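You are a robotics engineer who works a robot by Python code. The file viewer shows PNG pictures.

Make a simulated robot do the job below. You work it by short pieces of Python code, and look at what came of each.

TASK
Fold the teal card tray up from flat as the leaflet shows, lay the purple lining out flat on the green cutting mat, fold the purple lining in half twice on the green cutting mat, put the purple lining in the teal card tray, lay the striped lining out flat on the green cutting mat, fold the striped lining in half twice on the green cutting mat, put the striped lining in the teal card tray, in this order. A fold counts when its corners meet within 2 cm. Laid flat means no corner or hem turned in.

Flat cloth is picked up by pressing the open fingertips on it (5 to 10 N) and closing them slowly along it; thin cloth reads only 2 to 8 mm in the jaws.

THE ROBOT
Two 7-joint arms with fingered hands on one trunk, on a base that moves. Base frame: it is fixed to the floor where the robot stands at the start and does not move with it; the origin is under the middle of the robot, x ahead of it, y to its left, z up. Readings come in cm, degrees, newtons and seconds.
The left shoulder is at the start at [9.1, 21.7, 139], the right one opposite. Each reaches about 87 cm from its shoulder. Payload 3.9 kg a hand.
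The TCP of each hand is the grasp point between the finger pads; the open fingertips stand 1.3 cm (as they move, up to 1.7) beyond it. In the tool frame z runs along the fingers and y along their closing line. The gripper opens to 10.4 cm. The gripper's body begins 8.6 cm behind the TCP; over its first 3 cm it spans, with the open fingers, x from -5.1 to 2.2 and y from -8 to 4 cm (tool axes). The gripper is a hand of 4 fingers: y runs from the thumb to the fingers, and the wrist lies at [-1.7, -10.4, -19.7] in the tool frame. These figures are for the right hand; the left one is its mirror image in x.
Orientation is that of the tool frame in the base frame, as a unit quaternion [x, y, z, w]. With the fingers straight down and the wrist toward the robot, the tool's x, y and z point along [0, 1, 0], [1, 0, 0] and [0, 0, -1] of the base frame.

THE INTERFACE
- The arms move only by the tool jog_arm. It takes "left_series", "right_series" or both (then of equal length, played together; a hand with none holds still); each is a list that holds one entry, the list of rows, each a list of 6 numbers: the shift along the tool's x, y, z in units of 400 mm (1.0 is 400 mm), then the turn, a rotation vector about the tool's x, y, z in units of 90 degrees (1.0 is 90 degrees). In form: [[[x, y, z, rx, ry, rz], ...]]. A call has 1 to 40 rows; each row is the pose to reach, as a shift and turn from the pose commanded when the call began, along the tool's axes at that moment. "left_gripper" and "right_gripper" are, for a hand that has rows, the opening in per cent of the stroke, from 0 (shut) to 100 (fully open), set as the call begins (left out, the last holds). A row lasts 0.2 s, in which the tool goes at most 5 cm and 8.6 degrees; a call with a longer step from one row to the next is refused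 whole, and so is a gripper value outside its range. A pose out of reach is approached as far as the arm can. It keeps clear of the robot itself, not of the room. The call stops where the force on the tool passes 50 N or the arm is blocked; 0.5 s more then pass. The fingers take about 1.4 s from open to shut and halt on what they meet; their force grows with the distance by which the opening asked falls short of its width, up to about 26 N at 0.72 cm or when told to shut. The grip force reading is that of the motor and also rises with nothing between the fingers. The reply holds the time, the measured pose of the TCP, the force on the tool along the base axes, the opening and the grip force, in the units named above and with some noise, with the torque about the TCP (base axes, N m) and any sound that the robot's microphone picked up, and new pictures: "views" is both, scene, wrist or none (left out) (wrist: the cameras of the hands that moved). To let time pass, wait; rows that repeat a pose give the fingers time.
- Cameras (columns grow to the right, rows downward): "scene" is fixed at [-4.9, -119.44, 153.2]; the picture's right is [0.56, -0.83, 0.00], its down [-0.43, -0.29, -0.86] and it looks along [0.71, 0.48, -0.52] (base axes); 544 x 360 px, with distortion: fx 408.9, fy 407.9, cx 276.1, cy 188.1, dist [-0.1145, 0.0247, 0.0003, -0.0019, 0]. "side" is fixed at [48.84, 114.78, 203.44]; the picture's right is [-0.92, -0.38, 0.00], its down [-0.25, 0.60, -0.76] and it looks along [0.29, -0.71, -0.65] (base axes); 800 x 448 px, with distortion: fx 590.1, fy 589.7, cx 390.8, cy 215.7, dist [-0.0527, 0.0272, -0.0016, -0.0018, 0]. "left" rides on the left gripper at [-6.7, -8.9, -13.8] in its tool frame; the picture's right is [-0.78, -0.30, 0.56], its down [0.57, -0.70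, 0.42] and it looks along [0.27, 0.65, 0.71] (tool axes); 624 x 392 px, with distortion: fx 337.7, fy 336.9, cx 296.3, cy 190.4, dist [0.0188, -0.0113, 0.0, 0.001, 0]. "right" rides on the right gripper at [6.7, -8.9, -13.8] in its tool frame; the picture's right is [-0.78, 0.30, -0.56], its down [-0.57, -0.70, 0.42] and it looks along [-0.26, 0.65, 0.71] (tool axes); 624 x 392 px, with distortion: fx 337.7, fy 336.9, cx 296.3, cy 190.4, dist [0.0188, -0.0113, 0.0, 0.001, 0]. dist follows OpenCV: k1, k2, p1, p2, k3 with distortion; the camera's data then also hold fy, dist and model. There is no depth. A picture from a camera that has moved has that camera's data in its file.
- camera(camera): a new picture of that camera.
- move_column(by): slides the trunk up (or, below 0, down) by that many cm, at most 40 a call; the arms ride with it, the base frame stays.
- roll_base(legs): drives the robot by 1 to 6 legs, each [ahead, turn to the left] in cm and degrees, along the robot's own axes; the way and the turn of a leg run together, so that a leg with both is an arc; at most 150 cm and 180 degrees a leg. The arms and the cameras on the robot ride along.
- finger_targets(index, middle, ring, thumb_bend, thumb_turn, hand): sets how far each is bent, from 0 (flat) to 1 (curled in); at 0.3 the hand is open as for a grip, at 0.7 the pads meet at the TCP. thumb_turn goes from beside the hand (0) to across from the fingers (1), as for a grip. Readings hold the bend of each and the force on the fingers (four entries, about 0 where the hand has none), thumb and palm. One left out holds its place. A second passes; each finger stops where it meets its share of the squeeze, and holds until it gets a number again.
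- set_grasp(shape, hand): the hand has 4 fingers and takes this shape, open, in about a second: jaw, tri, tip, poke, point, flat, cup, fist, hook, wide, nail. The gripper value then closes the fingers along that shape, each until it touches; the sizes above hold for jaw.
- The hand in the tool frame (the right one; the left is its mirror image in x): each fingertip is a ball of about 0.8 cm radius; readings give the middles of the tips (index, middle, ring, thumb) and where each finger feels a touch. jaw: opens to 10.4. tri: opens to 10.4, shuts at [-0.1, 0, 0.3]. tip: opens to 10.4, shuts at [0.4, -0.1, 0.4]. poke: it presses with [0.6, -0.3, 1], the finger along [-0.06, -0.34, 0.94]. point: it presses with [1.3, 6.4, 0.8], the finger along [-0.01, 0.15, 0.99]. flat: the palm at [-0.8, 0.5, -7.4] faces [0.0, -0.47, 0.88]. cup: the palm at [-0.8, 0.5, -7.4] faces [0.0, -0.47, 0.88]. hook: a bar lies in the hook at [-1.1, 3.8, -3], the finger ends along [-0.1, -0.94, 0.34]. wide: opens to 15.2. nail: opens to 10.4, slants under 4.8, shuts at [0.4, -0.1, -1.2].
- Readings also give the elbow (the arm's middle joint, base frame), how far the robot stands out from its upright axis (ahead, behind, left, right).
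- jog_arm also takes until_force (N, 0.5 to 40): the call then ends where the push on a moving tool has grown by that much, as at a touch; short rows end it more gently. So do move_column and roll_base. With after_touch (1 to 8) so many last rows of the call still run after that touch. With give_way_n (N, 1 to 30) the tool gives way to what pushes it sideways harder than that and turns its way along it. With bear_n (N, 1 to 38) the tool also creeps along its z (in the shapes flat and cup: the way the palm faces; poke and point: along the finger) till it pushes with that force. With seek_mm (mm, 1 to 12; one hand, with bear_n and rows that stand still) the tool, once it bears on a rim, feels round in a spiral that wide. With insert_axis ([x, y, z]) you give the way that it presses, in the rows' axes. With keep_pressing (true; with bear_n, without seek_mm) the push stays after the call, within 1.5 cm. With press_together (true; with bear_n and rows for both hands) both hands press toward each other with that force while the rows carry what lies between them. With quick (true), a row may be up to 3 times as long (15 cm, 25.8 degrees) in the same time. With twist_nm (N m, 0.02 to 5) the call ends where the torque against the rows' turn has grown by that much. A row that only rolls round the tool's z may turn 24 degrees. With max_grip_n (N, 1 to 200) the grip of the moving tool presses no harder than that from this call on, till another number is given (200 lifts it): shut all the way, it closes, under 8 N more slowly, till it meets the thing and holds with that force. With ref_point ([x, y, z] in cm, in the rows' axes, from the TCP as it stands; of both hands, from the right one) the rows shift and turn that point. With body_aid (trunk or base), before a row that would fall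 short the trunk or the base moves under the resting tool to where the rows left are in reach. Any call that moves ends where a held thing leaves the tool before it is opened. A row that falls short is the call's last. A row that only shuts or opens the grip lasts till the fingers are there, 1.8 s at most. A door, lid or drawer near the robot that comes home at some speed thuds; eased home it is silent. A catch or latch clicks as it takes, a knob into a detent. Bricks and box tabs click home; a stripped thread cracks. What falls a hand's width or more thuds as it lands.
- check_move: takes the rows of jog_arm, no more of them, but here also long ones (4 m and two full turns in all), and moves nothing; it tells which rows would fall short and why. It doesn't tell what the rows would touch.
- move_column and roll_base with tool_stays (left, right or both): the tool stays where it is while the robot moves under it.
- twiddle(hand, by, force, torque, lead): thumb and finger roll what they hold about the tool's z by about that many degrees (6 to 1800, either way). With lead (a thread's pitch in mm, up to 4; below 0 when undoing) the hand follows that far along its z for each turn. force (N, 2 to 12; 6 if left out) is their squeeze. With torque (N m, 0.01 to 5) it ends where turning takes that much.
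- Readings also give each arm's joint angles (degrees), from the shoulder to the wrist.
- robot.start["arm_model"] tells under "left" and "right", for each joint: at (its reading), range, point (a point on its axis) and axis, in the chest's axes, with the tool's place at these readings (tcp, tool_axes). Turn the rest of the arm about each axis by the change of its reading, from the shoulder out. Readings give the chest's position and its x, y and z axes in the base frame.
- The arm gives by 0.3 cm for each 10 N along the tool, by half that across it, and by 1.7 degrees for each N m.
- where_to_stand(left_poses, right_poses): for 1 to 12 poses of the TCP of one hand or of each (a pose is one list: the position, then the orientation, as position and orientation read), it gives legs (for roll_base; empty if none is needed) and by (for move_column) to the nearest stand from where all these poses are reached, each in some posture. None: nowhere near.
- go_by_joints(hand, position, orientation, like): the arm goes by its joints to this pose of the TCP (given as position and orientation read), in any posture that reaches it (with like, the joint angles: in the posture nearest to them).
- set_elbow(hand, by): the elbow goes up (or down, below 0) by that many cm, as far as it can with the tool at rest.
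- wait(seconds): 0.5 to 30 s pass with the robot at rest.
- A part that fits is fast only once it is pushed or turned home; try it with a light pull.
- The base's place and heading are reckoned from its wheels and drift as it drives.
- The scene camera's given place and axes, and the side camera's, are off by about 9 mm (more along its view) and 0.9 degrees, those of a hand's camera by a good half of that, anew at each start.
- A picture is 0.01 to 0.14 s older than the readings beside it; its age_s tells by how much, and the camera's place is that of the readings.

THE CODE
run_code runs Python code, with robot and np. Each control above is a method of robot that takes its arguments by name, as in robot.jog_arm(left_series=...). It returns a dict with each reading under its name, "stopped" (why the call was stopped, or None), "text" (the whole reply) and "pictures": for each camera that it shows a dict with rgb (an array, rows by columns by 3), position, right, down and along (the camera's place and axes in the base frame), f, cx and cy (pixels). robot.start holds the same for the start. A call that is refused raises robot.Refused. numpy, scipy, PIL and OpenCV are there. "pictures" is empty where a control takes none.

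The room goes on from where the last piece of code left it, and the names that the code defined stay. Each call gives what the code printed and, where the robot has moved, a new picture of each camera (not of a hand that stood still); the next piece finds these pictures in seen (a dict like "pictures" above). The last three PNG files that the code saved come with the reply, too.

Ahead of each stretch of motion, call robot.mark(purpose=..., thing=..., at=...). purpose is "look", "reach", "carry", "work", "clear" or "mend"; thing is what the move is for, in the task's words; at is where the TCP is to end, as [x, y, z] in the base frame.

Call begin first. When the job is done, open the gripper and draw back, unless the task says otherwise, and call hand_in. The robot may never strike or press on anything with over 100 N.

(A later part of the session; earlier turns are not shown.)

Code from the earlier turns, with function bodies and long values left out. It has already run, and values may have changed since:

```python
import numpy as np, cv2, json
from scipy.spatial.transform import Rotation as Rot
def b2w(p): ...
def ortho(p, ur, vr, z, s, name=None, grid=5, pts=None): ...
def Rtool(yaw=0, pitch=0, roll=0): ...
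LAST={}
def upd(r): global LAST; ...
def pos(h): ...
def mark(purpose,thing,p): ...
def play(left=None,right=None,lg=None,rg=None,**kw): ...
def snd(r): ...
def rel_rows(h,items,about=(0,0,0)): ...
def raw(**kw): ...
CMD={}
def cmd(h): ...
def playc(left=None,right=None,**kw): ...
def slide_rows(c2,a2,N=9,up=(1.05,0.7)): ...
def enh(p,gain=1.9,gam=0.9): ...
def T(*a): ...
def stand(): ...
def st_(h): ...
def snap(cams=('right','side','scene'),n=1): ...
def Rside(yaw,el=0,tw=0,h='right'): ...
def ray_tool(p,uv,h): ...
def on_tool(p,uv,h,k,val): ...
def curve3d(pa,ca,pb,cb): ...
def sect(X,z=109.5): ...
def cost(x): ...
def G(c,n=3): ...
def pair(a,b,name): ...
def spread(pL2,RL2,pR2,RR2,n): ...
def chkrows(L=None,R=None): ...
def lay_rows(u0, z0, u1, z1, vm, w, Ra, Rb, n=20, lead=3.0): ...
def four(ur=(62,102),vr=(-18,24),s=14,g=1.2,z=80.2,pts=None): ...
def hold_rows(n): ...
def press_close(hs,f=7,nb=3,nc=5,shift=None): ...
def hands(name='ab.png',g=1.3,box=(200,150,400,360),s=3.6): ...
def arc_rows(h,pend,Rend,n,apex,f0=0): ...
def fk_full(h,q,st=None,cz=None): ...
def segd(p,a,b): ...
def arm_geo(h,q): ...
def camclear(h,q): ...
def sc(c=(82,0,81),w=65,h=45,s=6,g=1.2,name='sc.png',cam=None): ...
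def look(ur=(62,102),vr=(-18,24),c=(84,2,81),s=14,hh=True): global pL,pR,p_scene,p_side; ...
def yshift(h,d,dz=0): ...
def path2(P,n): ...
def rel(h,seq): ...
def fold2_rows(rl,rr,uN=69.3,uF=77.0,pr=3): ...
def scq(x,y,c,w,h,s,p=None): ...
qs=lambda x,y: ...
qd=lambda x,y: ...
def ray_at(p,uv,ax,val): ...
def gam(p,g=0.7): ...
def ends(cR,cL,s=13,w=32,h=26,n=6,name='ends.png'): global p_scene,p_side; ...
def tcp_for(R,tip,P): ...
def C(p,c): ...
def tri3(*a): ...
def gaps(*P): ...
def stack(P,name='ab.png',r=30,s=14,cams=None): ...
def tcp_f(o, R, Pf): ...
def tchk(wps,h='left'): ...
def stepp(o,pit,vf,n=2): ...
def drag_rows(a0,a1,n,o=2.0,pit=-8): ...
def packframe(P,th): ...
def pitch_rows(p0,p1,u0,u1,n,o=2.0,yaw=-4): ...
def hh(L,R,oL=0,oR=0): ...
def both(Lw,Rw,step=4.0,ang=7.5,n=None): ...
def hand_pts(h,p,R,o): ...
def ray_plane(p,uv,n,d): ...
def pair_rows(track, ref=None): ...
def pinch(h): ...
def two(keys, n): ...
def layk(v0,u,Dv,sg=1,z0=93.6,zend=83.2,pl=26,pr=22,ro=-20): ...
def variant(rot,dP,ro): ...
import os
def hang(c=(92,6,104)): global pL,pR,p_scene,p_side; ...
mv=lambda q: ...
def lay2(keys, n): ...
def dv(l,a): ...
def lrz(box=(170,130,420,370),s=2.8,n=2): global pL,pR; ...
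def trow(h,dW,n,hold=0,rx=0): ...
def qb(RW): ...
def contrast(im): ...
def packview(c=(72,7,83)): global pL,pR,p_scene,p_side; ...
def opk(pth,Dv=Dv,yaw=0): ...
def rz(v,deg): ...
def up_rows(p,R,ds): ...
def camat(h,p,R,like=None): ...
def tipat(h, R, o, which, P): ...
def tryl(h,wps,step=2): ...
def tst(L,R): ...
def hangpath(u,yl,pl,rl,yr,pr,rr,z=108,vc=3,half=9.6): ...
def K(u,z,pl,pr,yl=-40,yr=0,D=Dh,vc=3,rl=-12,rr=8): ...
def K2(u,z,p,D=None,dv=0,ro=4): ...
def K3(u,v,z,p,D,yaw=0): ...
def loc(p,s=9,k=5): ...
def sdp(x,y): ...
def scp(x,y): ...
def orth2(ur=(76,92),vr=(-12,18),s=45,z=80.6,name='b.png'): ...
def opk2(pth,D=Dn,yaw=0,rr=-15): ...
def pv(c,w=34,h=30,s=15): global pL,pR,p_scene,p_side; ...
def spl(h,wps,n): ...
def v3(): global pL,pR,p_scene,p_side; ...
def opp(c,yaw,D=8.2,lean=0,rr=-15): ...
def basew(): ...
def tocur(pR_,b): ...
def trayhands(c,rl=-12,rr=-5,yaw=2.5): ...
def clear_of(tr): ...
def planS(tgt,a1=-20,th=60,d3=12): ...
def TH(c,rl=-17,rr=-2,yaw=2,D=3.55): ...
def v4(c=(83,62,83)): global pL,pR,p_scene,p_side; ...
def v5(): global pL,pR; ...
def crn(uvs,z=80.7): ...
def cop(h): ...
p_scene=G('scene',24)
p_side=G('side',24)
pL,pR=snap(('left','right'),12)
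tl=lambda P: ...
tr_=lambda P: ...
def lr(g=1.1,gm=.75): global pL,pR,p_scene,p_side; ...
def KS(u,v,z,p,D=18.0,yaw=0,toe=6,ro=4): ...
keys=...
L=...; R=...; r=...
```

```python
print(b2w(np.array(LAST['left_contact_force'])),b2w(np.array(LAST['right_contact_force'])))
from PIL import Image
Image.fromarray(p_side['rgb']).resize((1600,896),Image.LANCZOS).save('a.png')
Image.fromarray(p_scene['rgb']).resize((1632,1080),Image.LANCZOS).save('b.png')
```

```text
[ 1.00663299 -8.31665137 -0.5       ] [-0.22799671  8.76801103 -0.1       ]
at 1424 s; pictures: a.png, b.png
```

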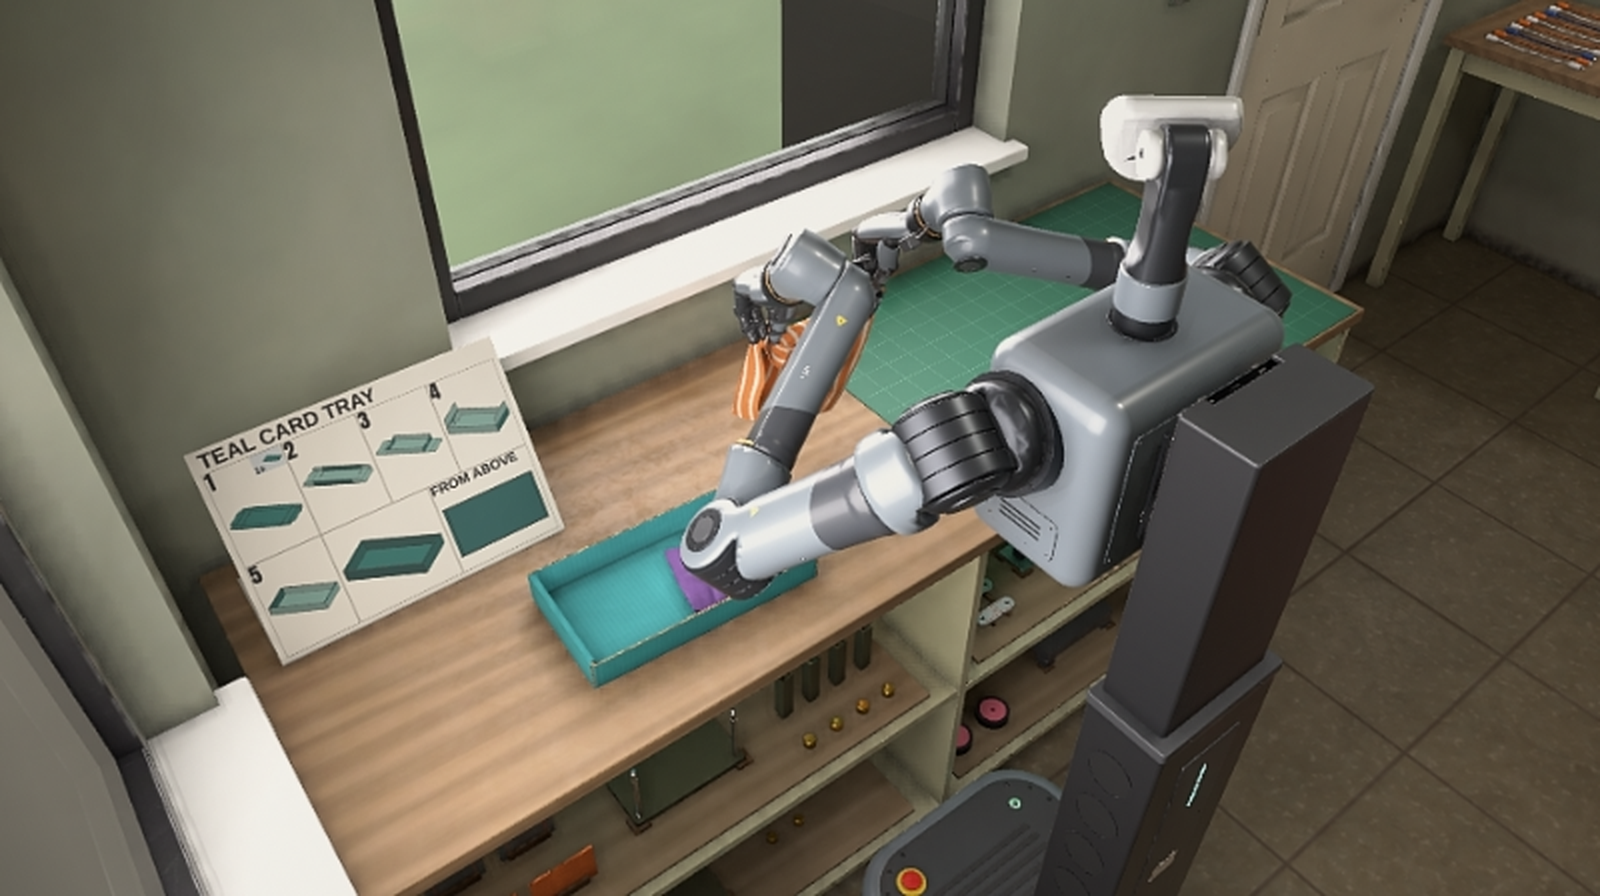

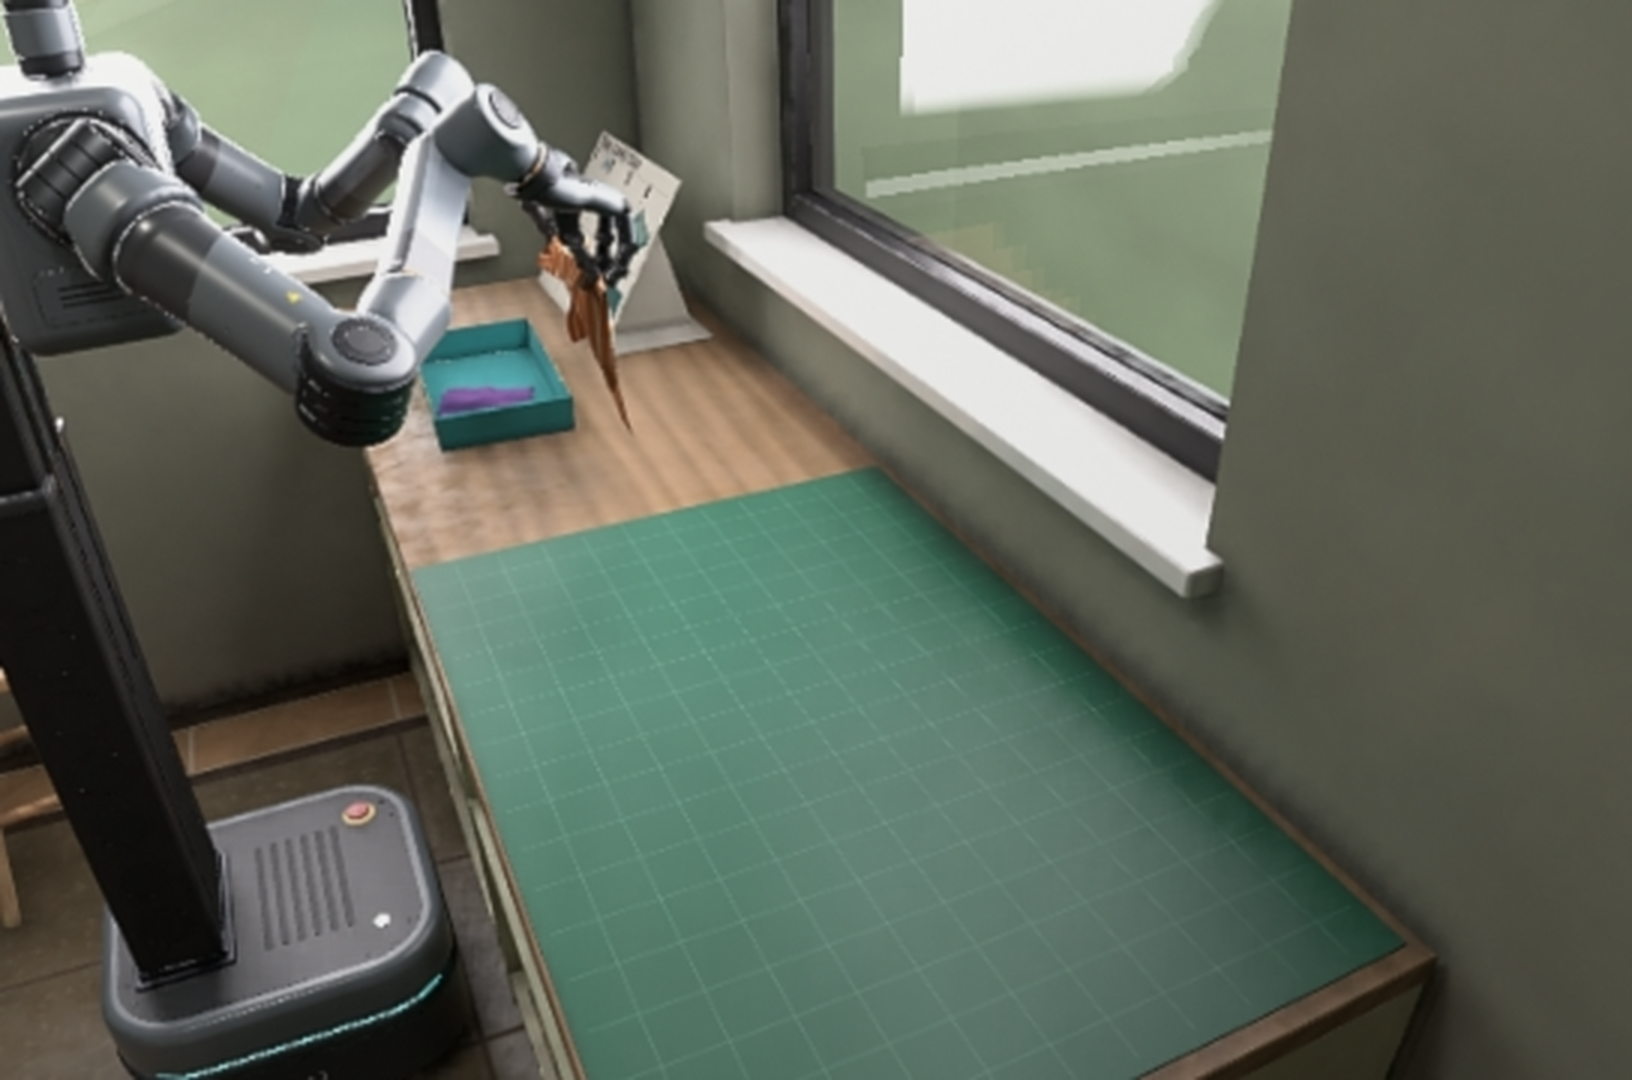

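```python
L,R=lay2([KS(91,36.5,111,6,D=16.7,toe=8,ro=5)],4)
tst(L,R);print(hh(L,R))
lg,cl=planS(np.array((34.4,12,0)),0,-65,12);print(lg,cl)
```

```text
4 [] (2.4, 38, 38) 17.4
[(2.4, 38, 38), (2.6, 38, 38), (2.7, 38, 38), (2.7, 38, 38)]
[[-20.5, 0.0], [0.0, -64.4], [22.1, 0.0], [12.0, 65.0]] [ 5.1 13.3]
at 1424 s; pictures: scene, side
```

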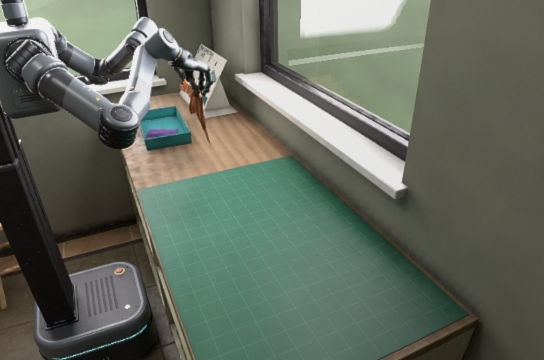

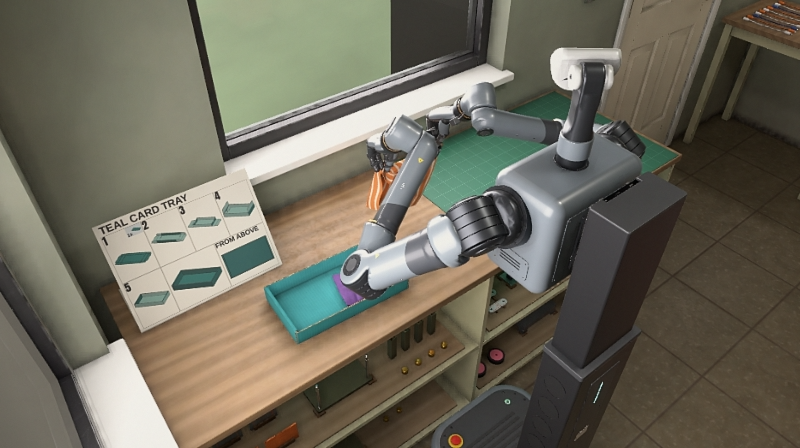

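```python
mark('carry','striped lining',(91,12,111))
assert chkrows(L,R)
r=play(L,R)
print(pos('left'),pos('right'),b2w(np.array(LAST['left_contact_force'])),b2w(np.array(LAST['right_contact_force'])))
```

```text
> stops so far: 3, the hardest at 80 N
[ 91.14753628  45.01115895 110.95      ] [ 90.94916949  27.98583515 110.89      ] [ 0.62180068 -4.26302286 -1.7       ] [ 0.8815277   3.86301811 -0.4       ]
at 1426 s; pictures: scene, right, left, side
```

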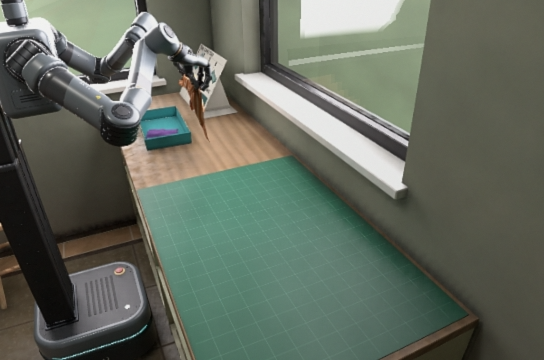

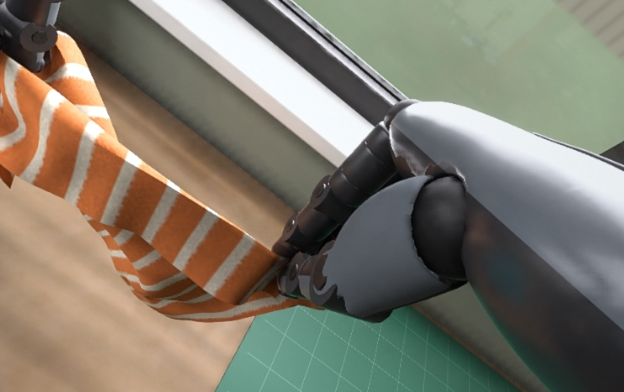

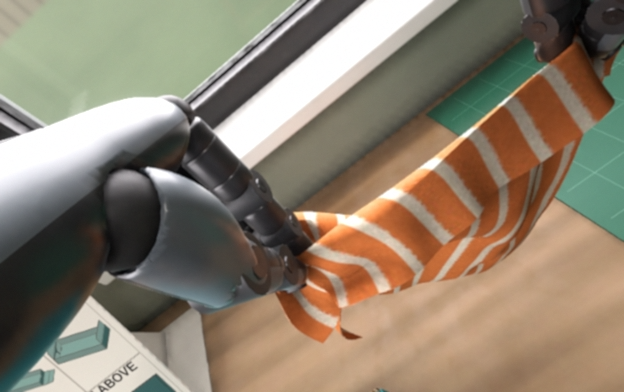

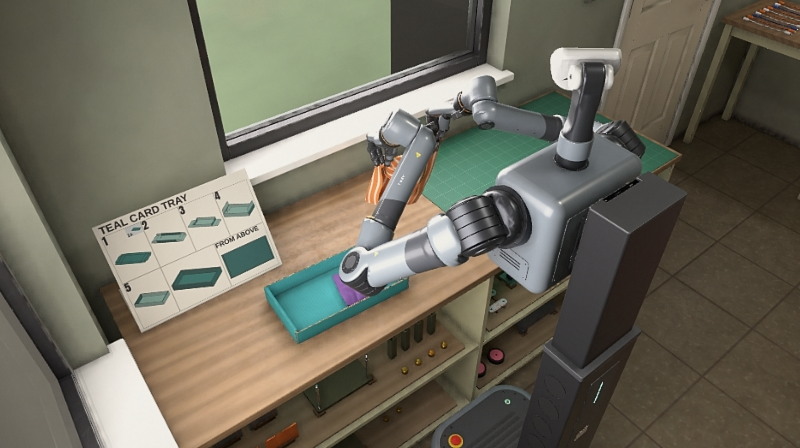

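```python
mark('carry','striped lining',(89.5,10.6,111))
r=upd(robot.roll_base(legs=lg));CMD['left']=CMD['right']=None
print(r['stopped'],basew(),pos('left'),pos('right'),b2w(np.array(LAST['left_contact_force'])),b2w(np.array(LAST['right_contact_force'])))
print(LAST['left_opening'] if 'left_opening' in LAST else [k for k in LAST])
lr();sc((88,10,98),w=70,h=70,s=7,g=1.3);sc((88,10,98),w=70,h=70,s=7,g=1.3,name='sd.png',cam=p_side);pair('sc.png','sd.png','a.png');os.remove('sc.png');os.remove('sd.png')
```

```text
None [34.51696384 11.42069208  1.4       ] [ 89.79147932  21.04994635 111.03      ] [ 90.50176229   4.11211892 110.95      ] [-0.21577673 -5.21089631 -0.1       ] [-0.46755434  5.39271666  0.6       ]
0.0
at 1436 s; pictures: scene, right, left, side, lr.png, a.png
```

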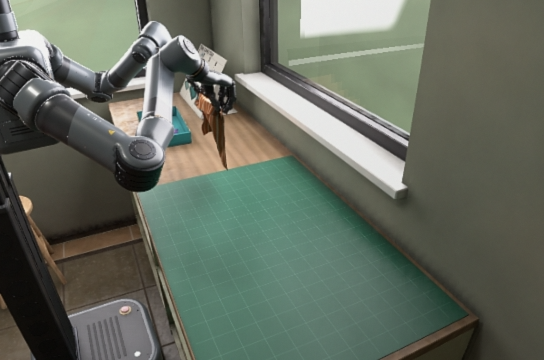

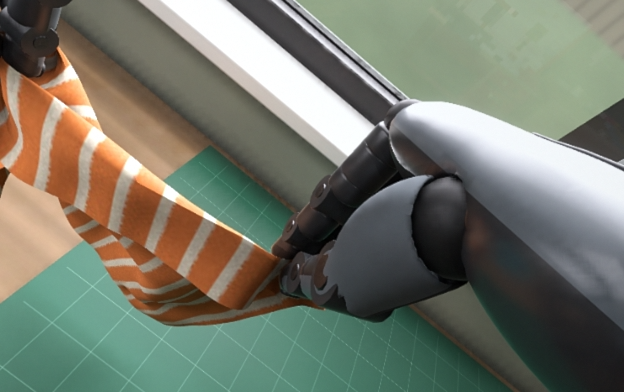

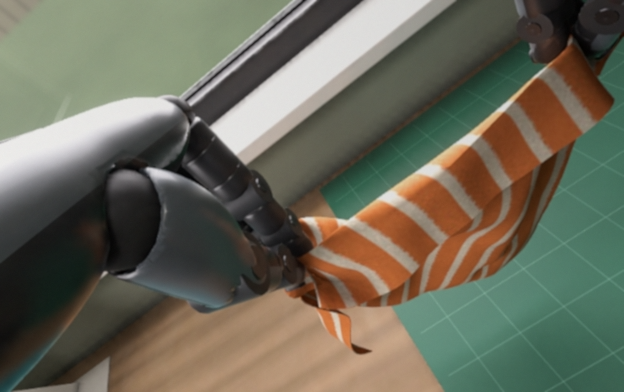

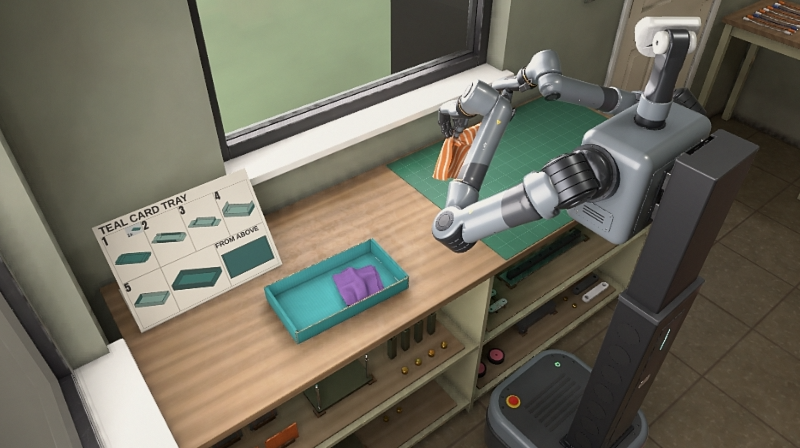

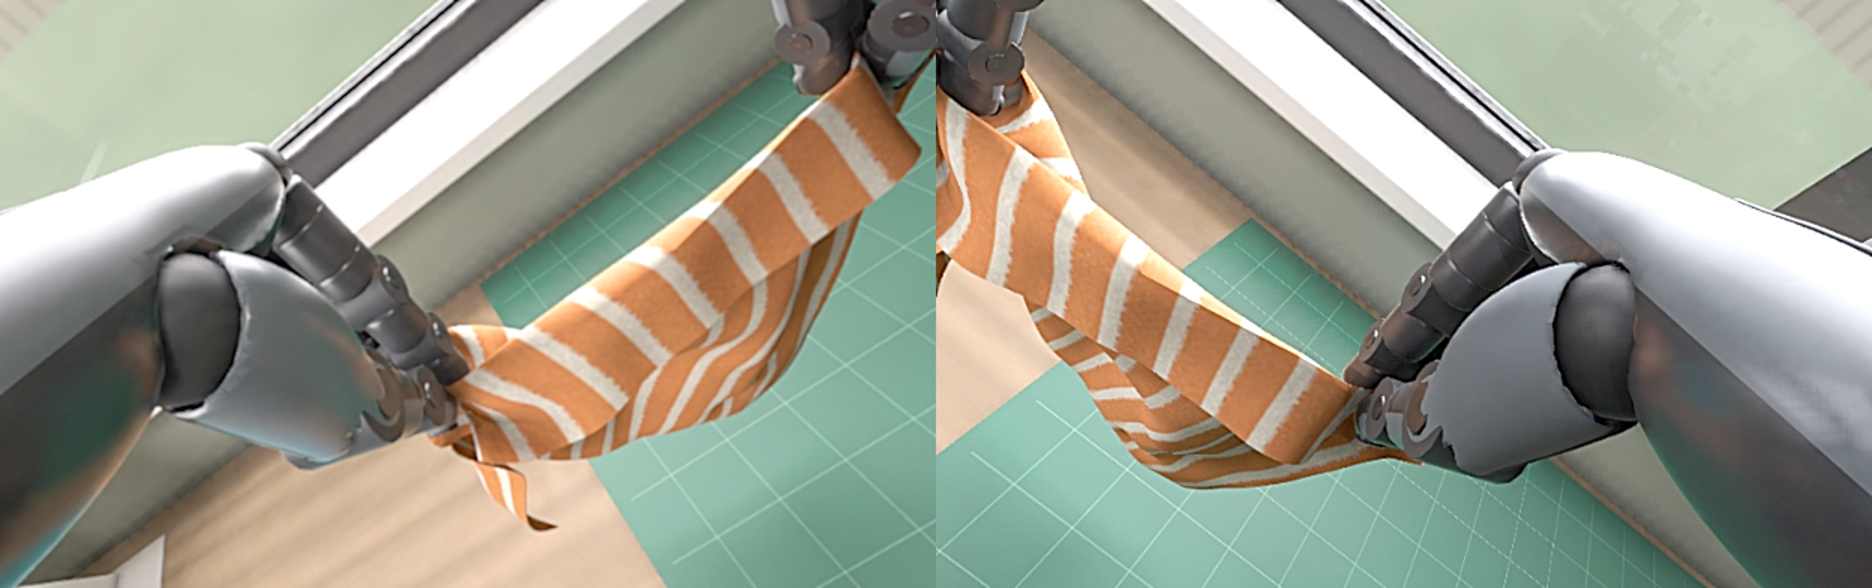

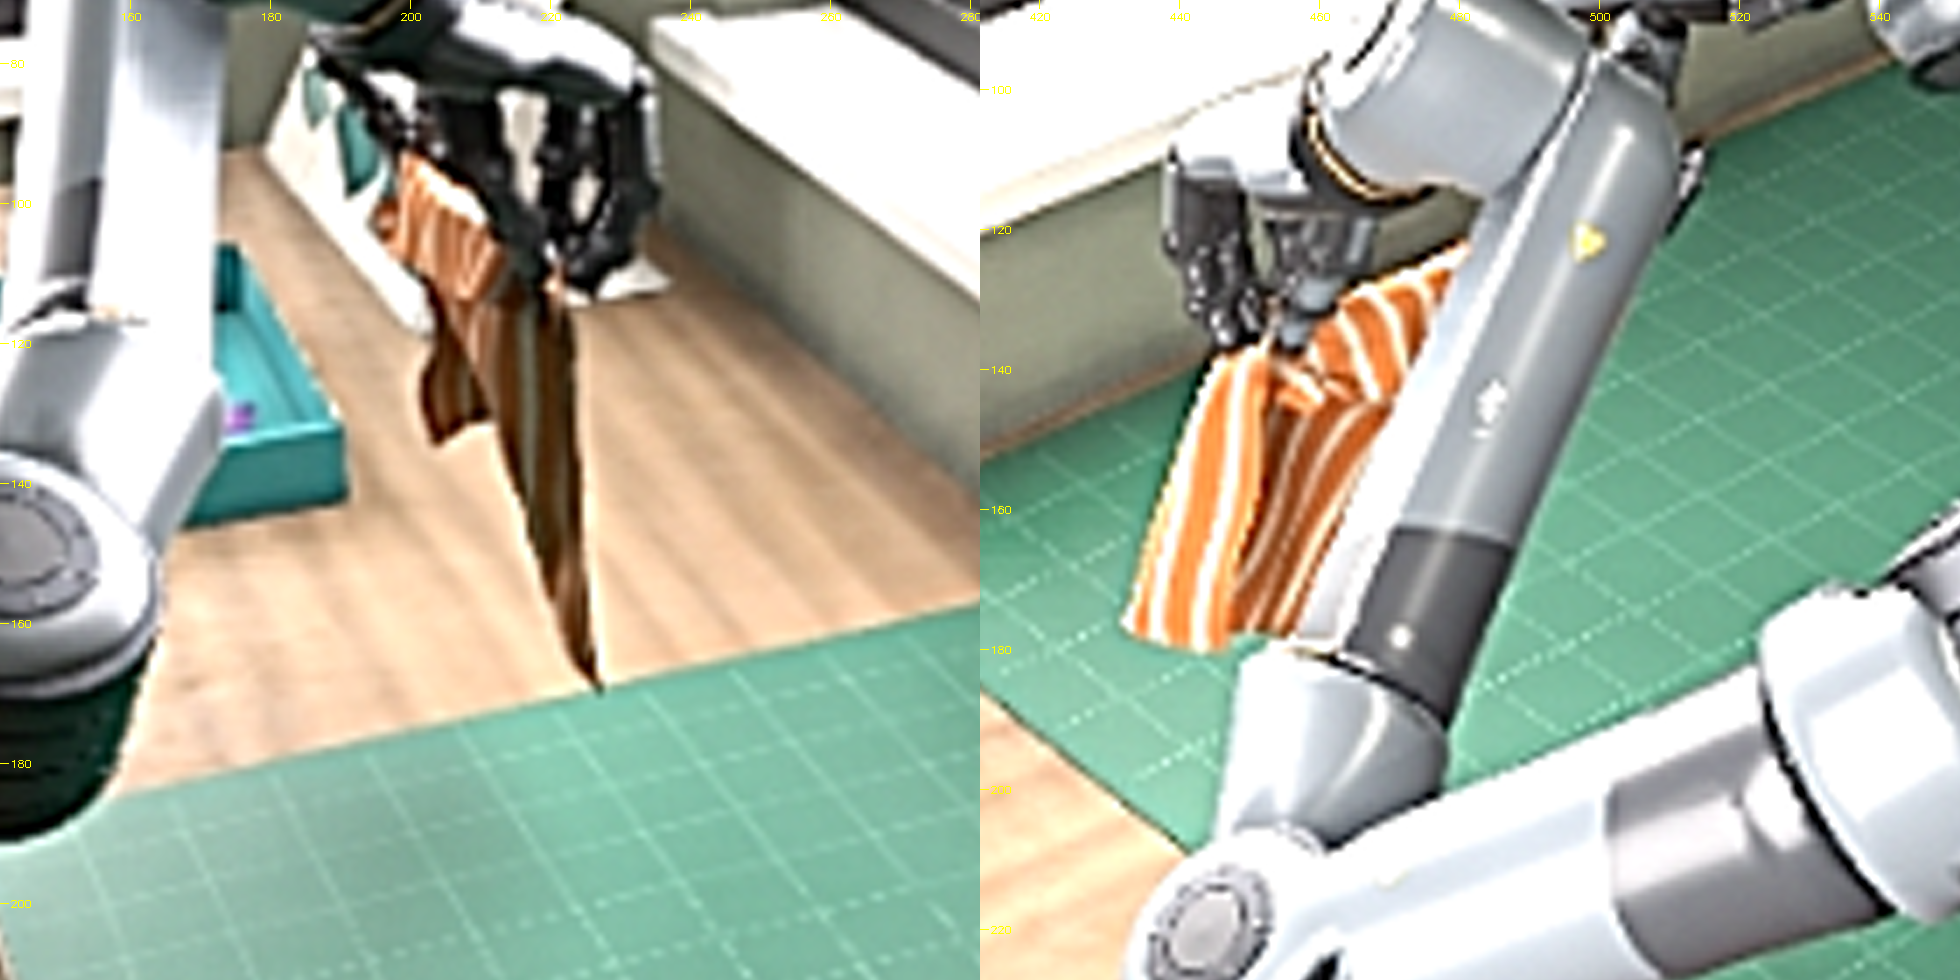

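```python
ortho(gam(enh(pL,1.1),.8),(62,125),(-25,40),80.15,12,'a_.png',5);ortho(gam(enh(pR,1.1),.8),(62,125),(-25,40),80.15,12,'b_.png',5);pair('a_.png','b_.png','o.png')
ortho(p_side,(55,125),(-25,90),80.15,8,'a_.png',5);ortho(p_scene,(55,125),(-25,90),80.15,8,'b_.png',5);pair('a_.png','b_.png','o2.png');os.remove('a_.png');os.remove('b_.png')
print(T((p_scene,(204,134)),(p_side,(432,177))))
print(ray_at(p_scene,(227,169),1,1.5))
```

```text
(array([91.2, 26.4, 94.5]), array([[ 2.4, -3. ],
       [ 2.4,  3.8]]))
[89.8  1.5 91.5]
at 1436 s; pictures: o.png, o2.png
```

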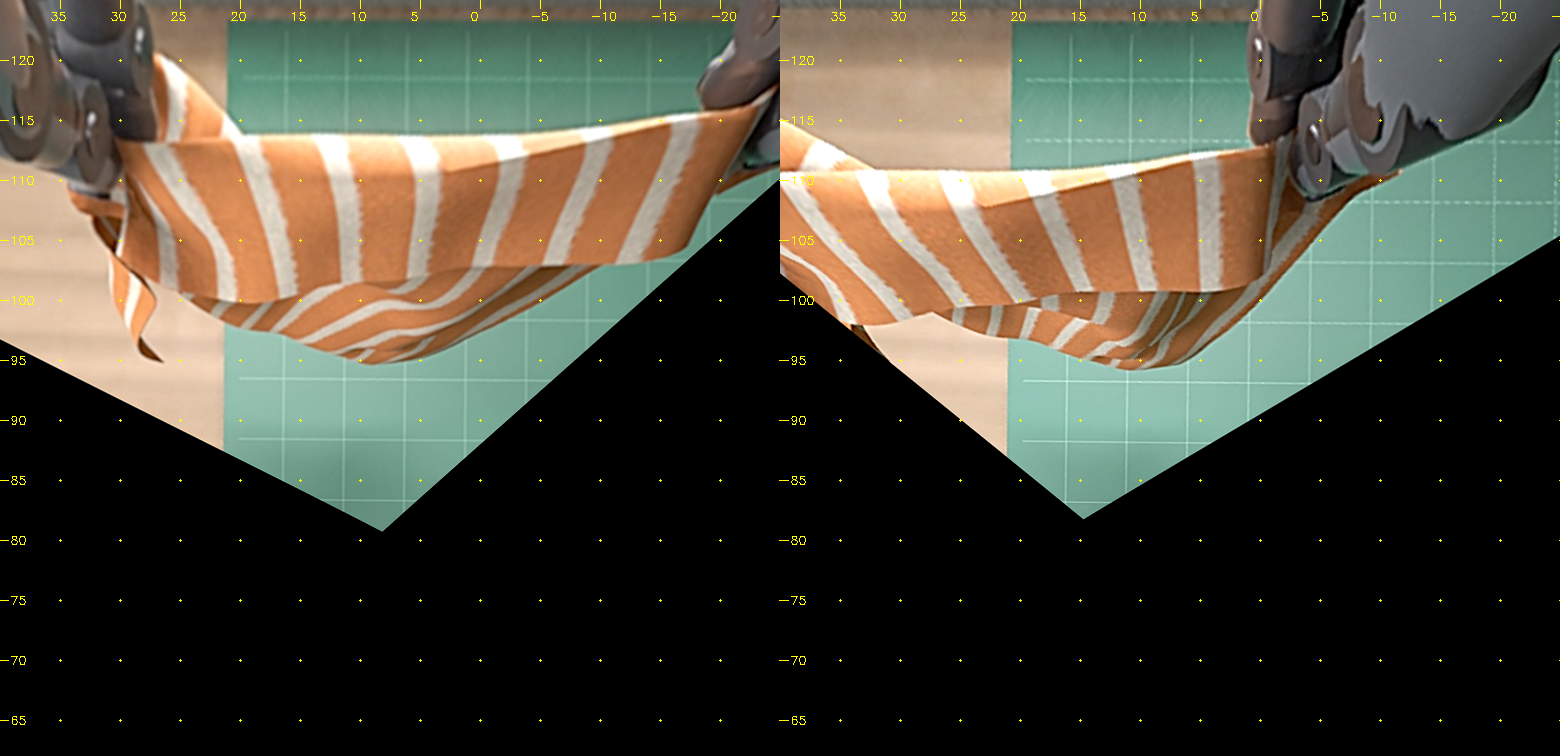

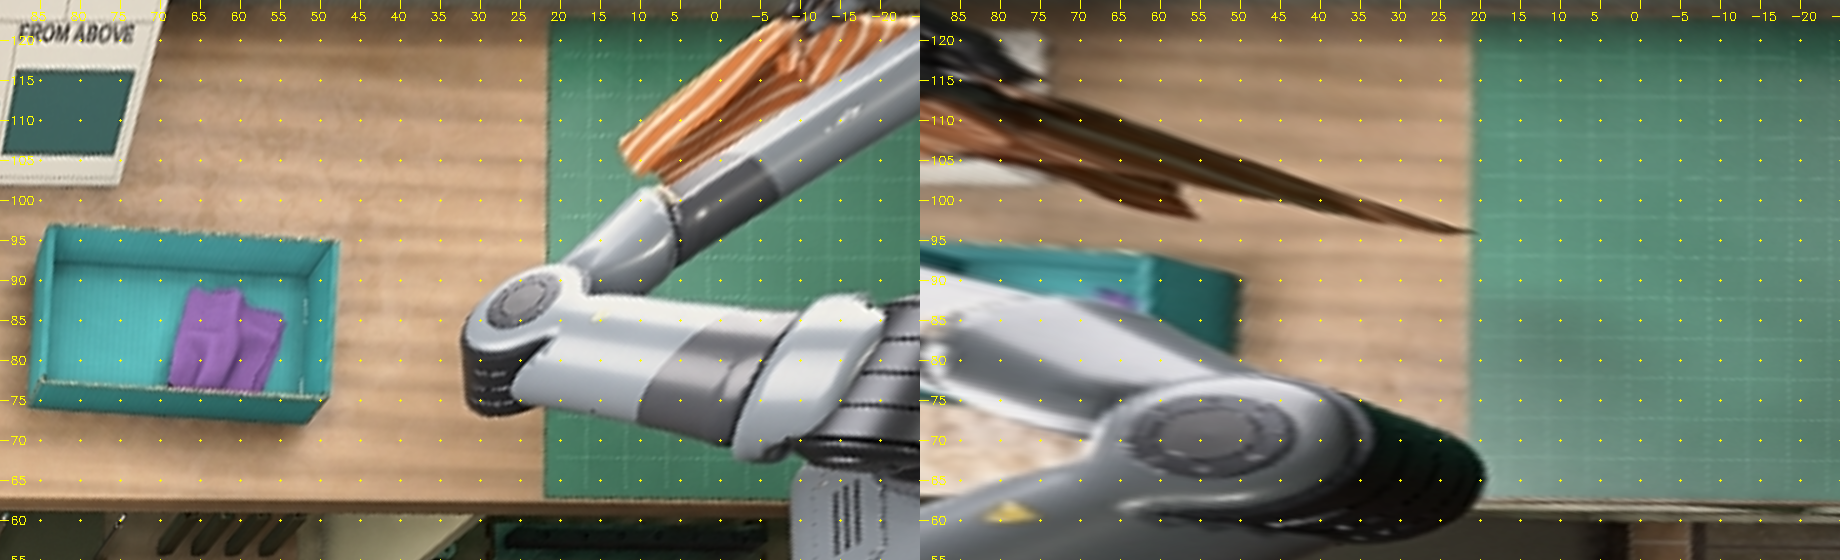

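```python
k=dict(D=16.4,toe=8,ro=5)
keys=[KS(97,7.5,108,6,**k),KS(100.5,5.5,104,6,**k),KS(95,5.5,100.2,5,**k),KS(86,5.5,93.6,4,**k),KS(78.5,5.5,88,3,**k)]
L,R=lay2(keys,24);tst(L,R)
```

```text
24 [] (2.2, 38, 38) 17.0
at 1436 s; pictures: scene, side
```

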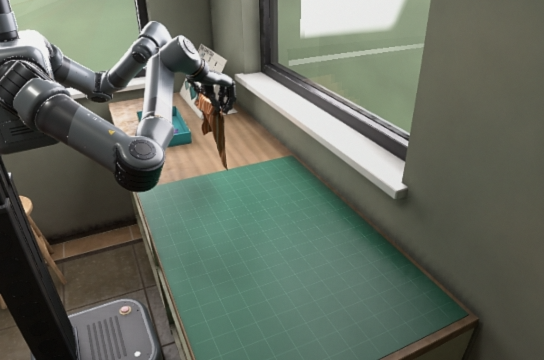

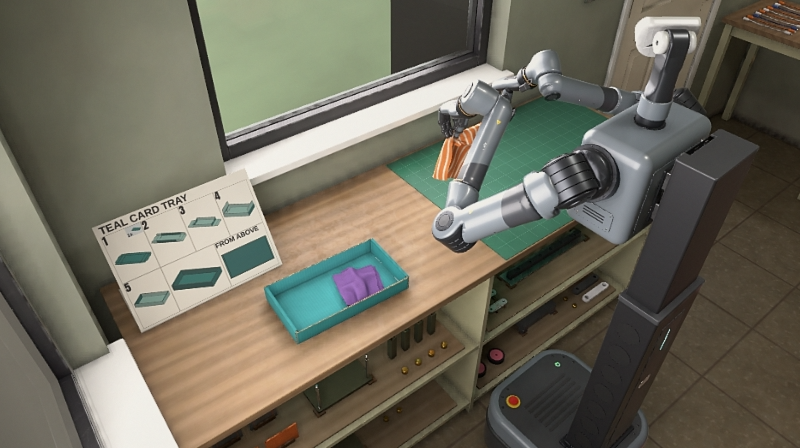

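```python
mark('work','striped lining',(78.5,5.5,88))
assert chkrows(L,R)
r=play(L,R)
print(r['stopped'],pos('left'),pos('right'),b2w(np.array(LAST['left_contact_force'])),b2w(np.array(LAST['right_contact_force'])))
def vv(c=(85,5,84),w=62,h=48,s=8):
    lr();sc(c,w=w,h=h,s=s,g=1.3);sc(c,w=w,h=h,s=s,g=1.2,name='sd.png',cam=p_side);pair('sc.png','sd.png','a.png');os.remove('sc.png');os.remove('sd.png')
vv()
```

```text
> stops so far: 3, the hardest at 80 N
None [78.37747691 13.46255227 87.99      ] [78.50688643 -2.41339662 87.86      ] [-0.34606057 -0.20060429  0.4       ] [ 0.4287826  -1.13848385 -0.1       ]
at 1441 s; pictures: scene, right, left, side, lr.png, a.png
```

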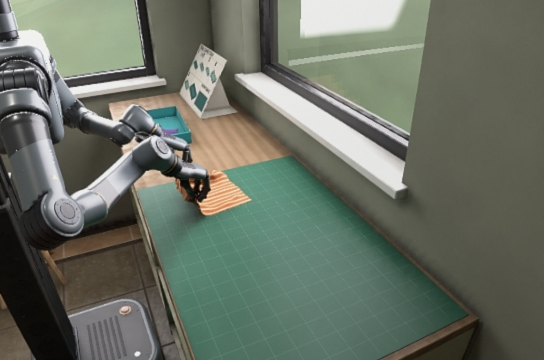

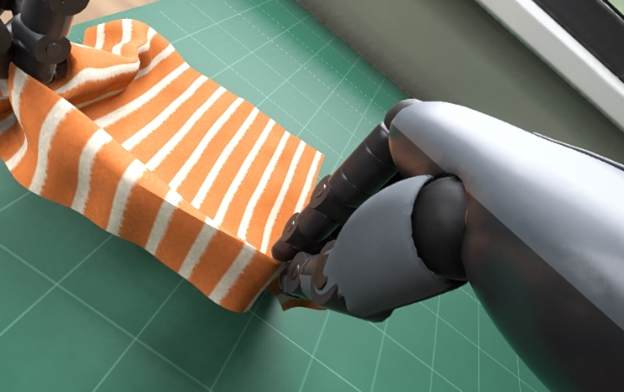

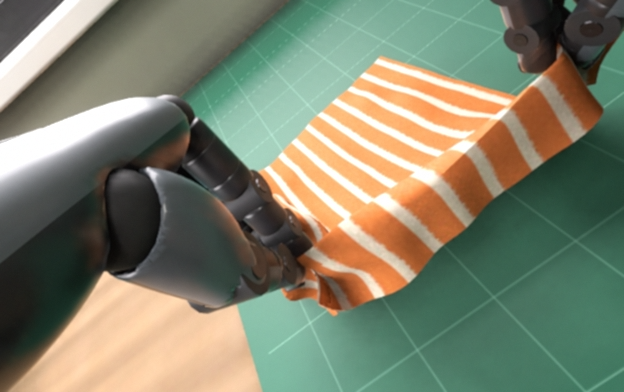

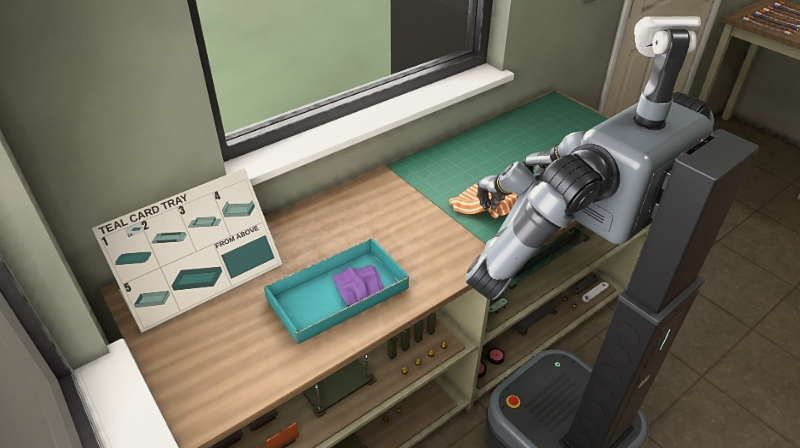

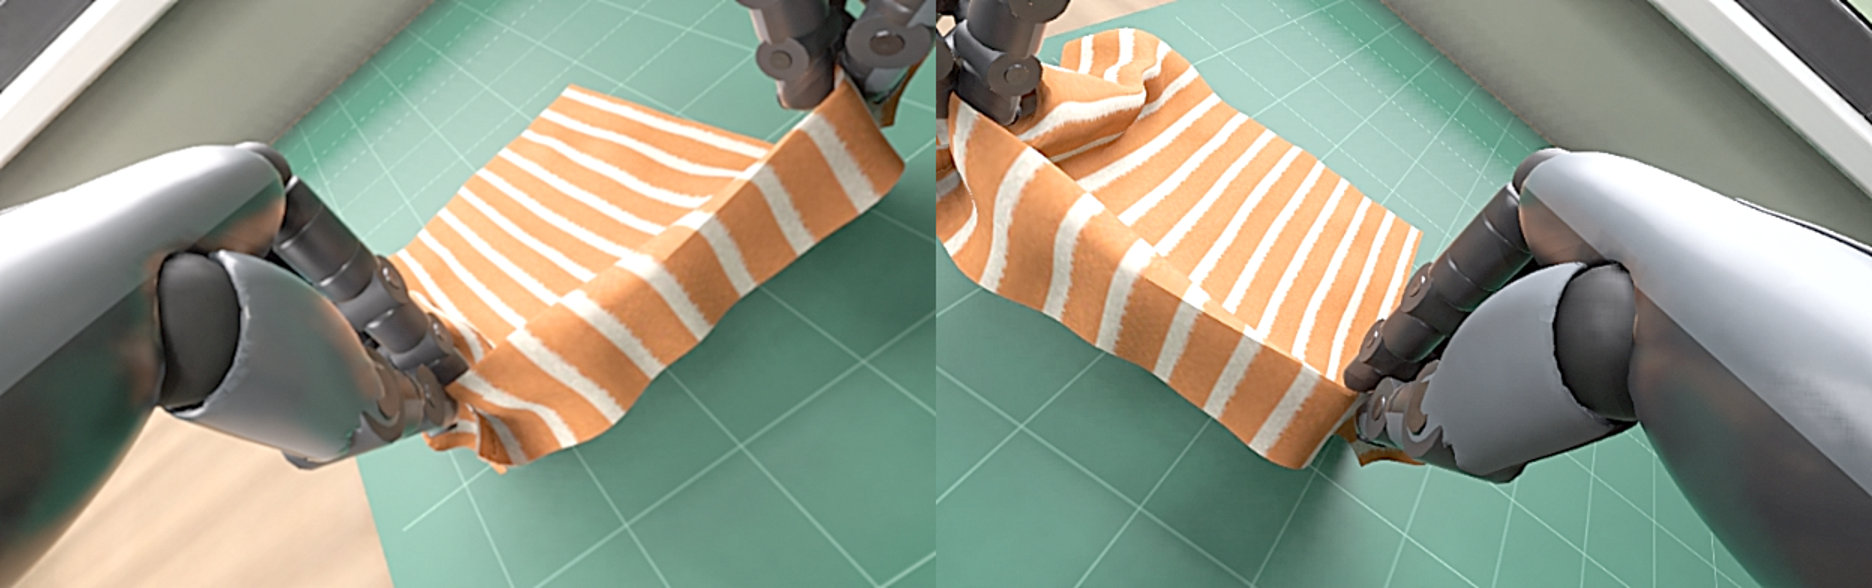

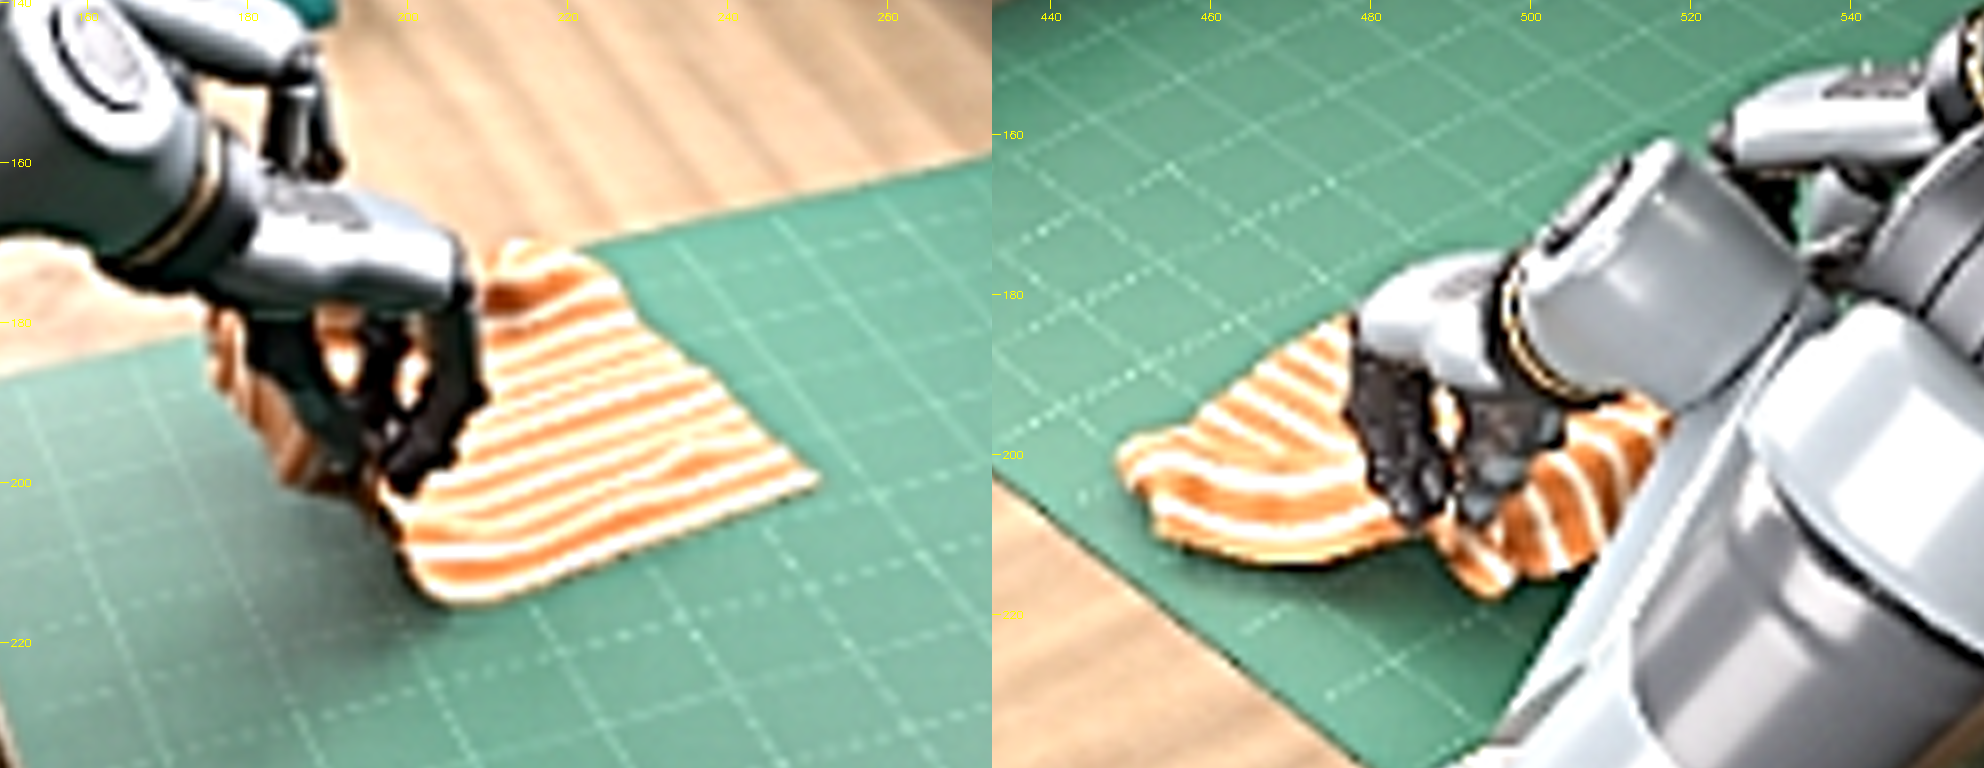

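```python
k=dict(D=16.6,toe=6,ro=3)
keys=[KS(75,5.5,86.3,3,**k),KS(75.2,5.5,84.6,3,**k),KS(76.8,5.5,82.6,2,**k)]
L,R=lay2(keys,9);tst(L,R);print(hh(L,R,4.4,4.4)[-1])
assert chkrows(L,R)
mark('work','striped lining',(76.8,5.5,82.6))
r=play(L,R)
print(r['stopped'],pos('left'),pos('right'),b2w(np.array(LAST['left_contact_force'])),b2w(np.array(LAST['right_contact_force'])))
vv()
```

```text
9 [] (0.7, 38, 38) 16.6
(0.7, 38, 38)
  > stops so far: 3, the hardest at 80 N
None [76.79716391 13.87572395 82.61      ] [76.7497682  -2.69220754 82.75      ] [ 0.8675591  -3.88938828  0.8       ] [0.99561685 3.46680647 0.4       ]
at 1444 s; pictures: scene, right, left, side, lr.png, a.png
```

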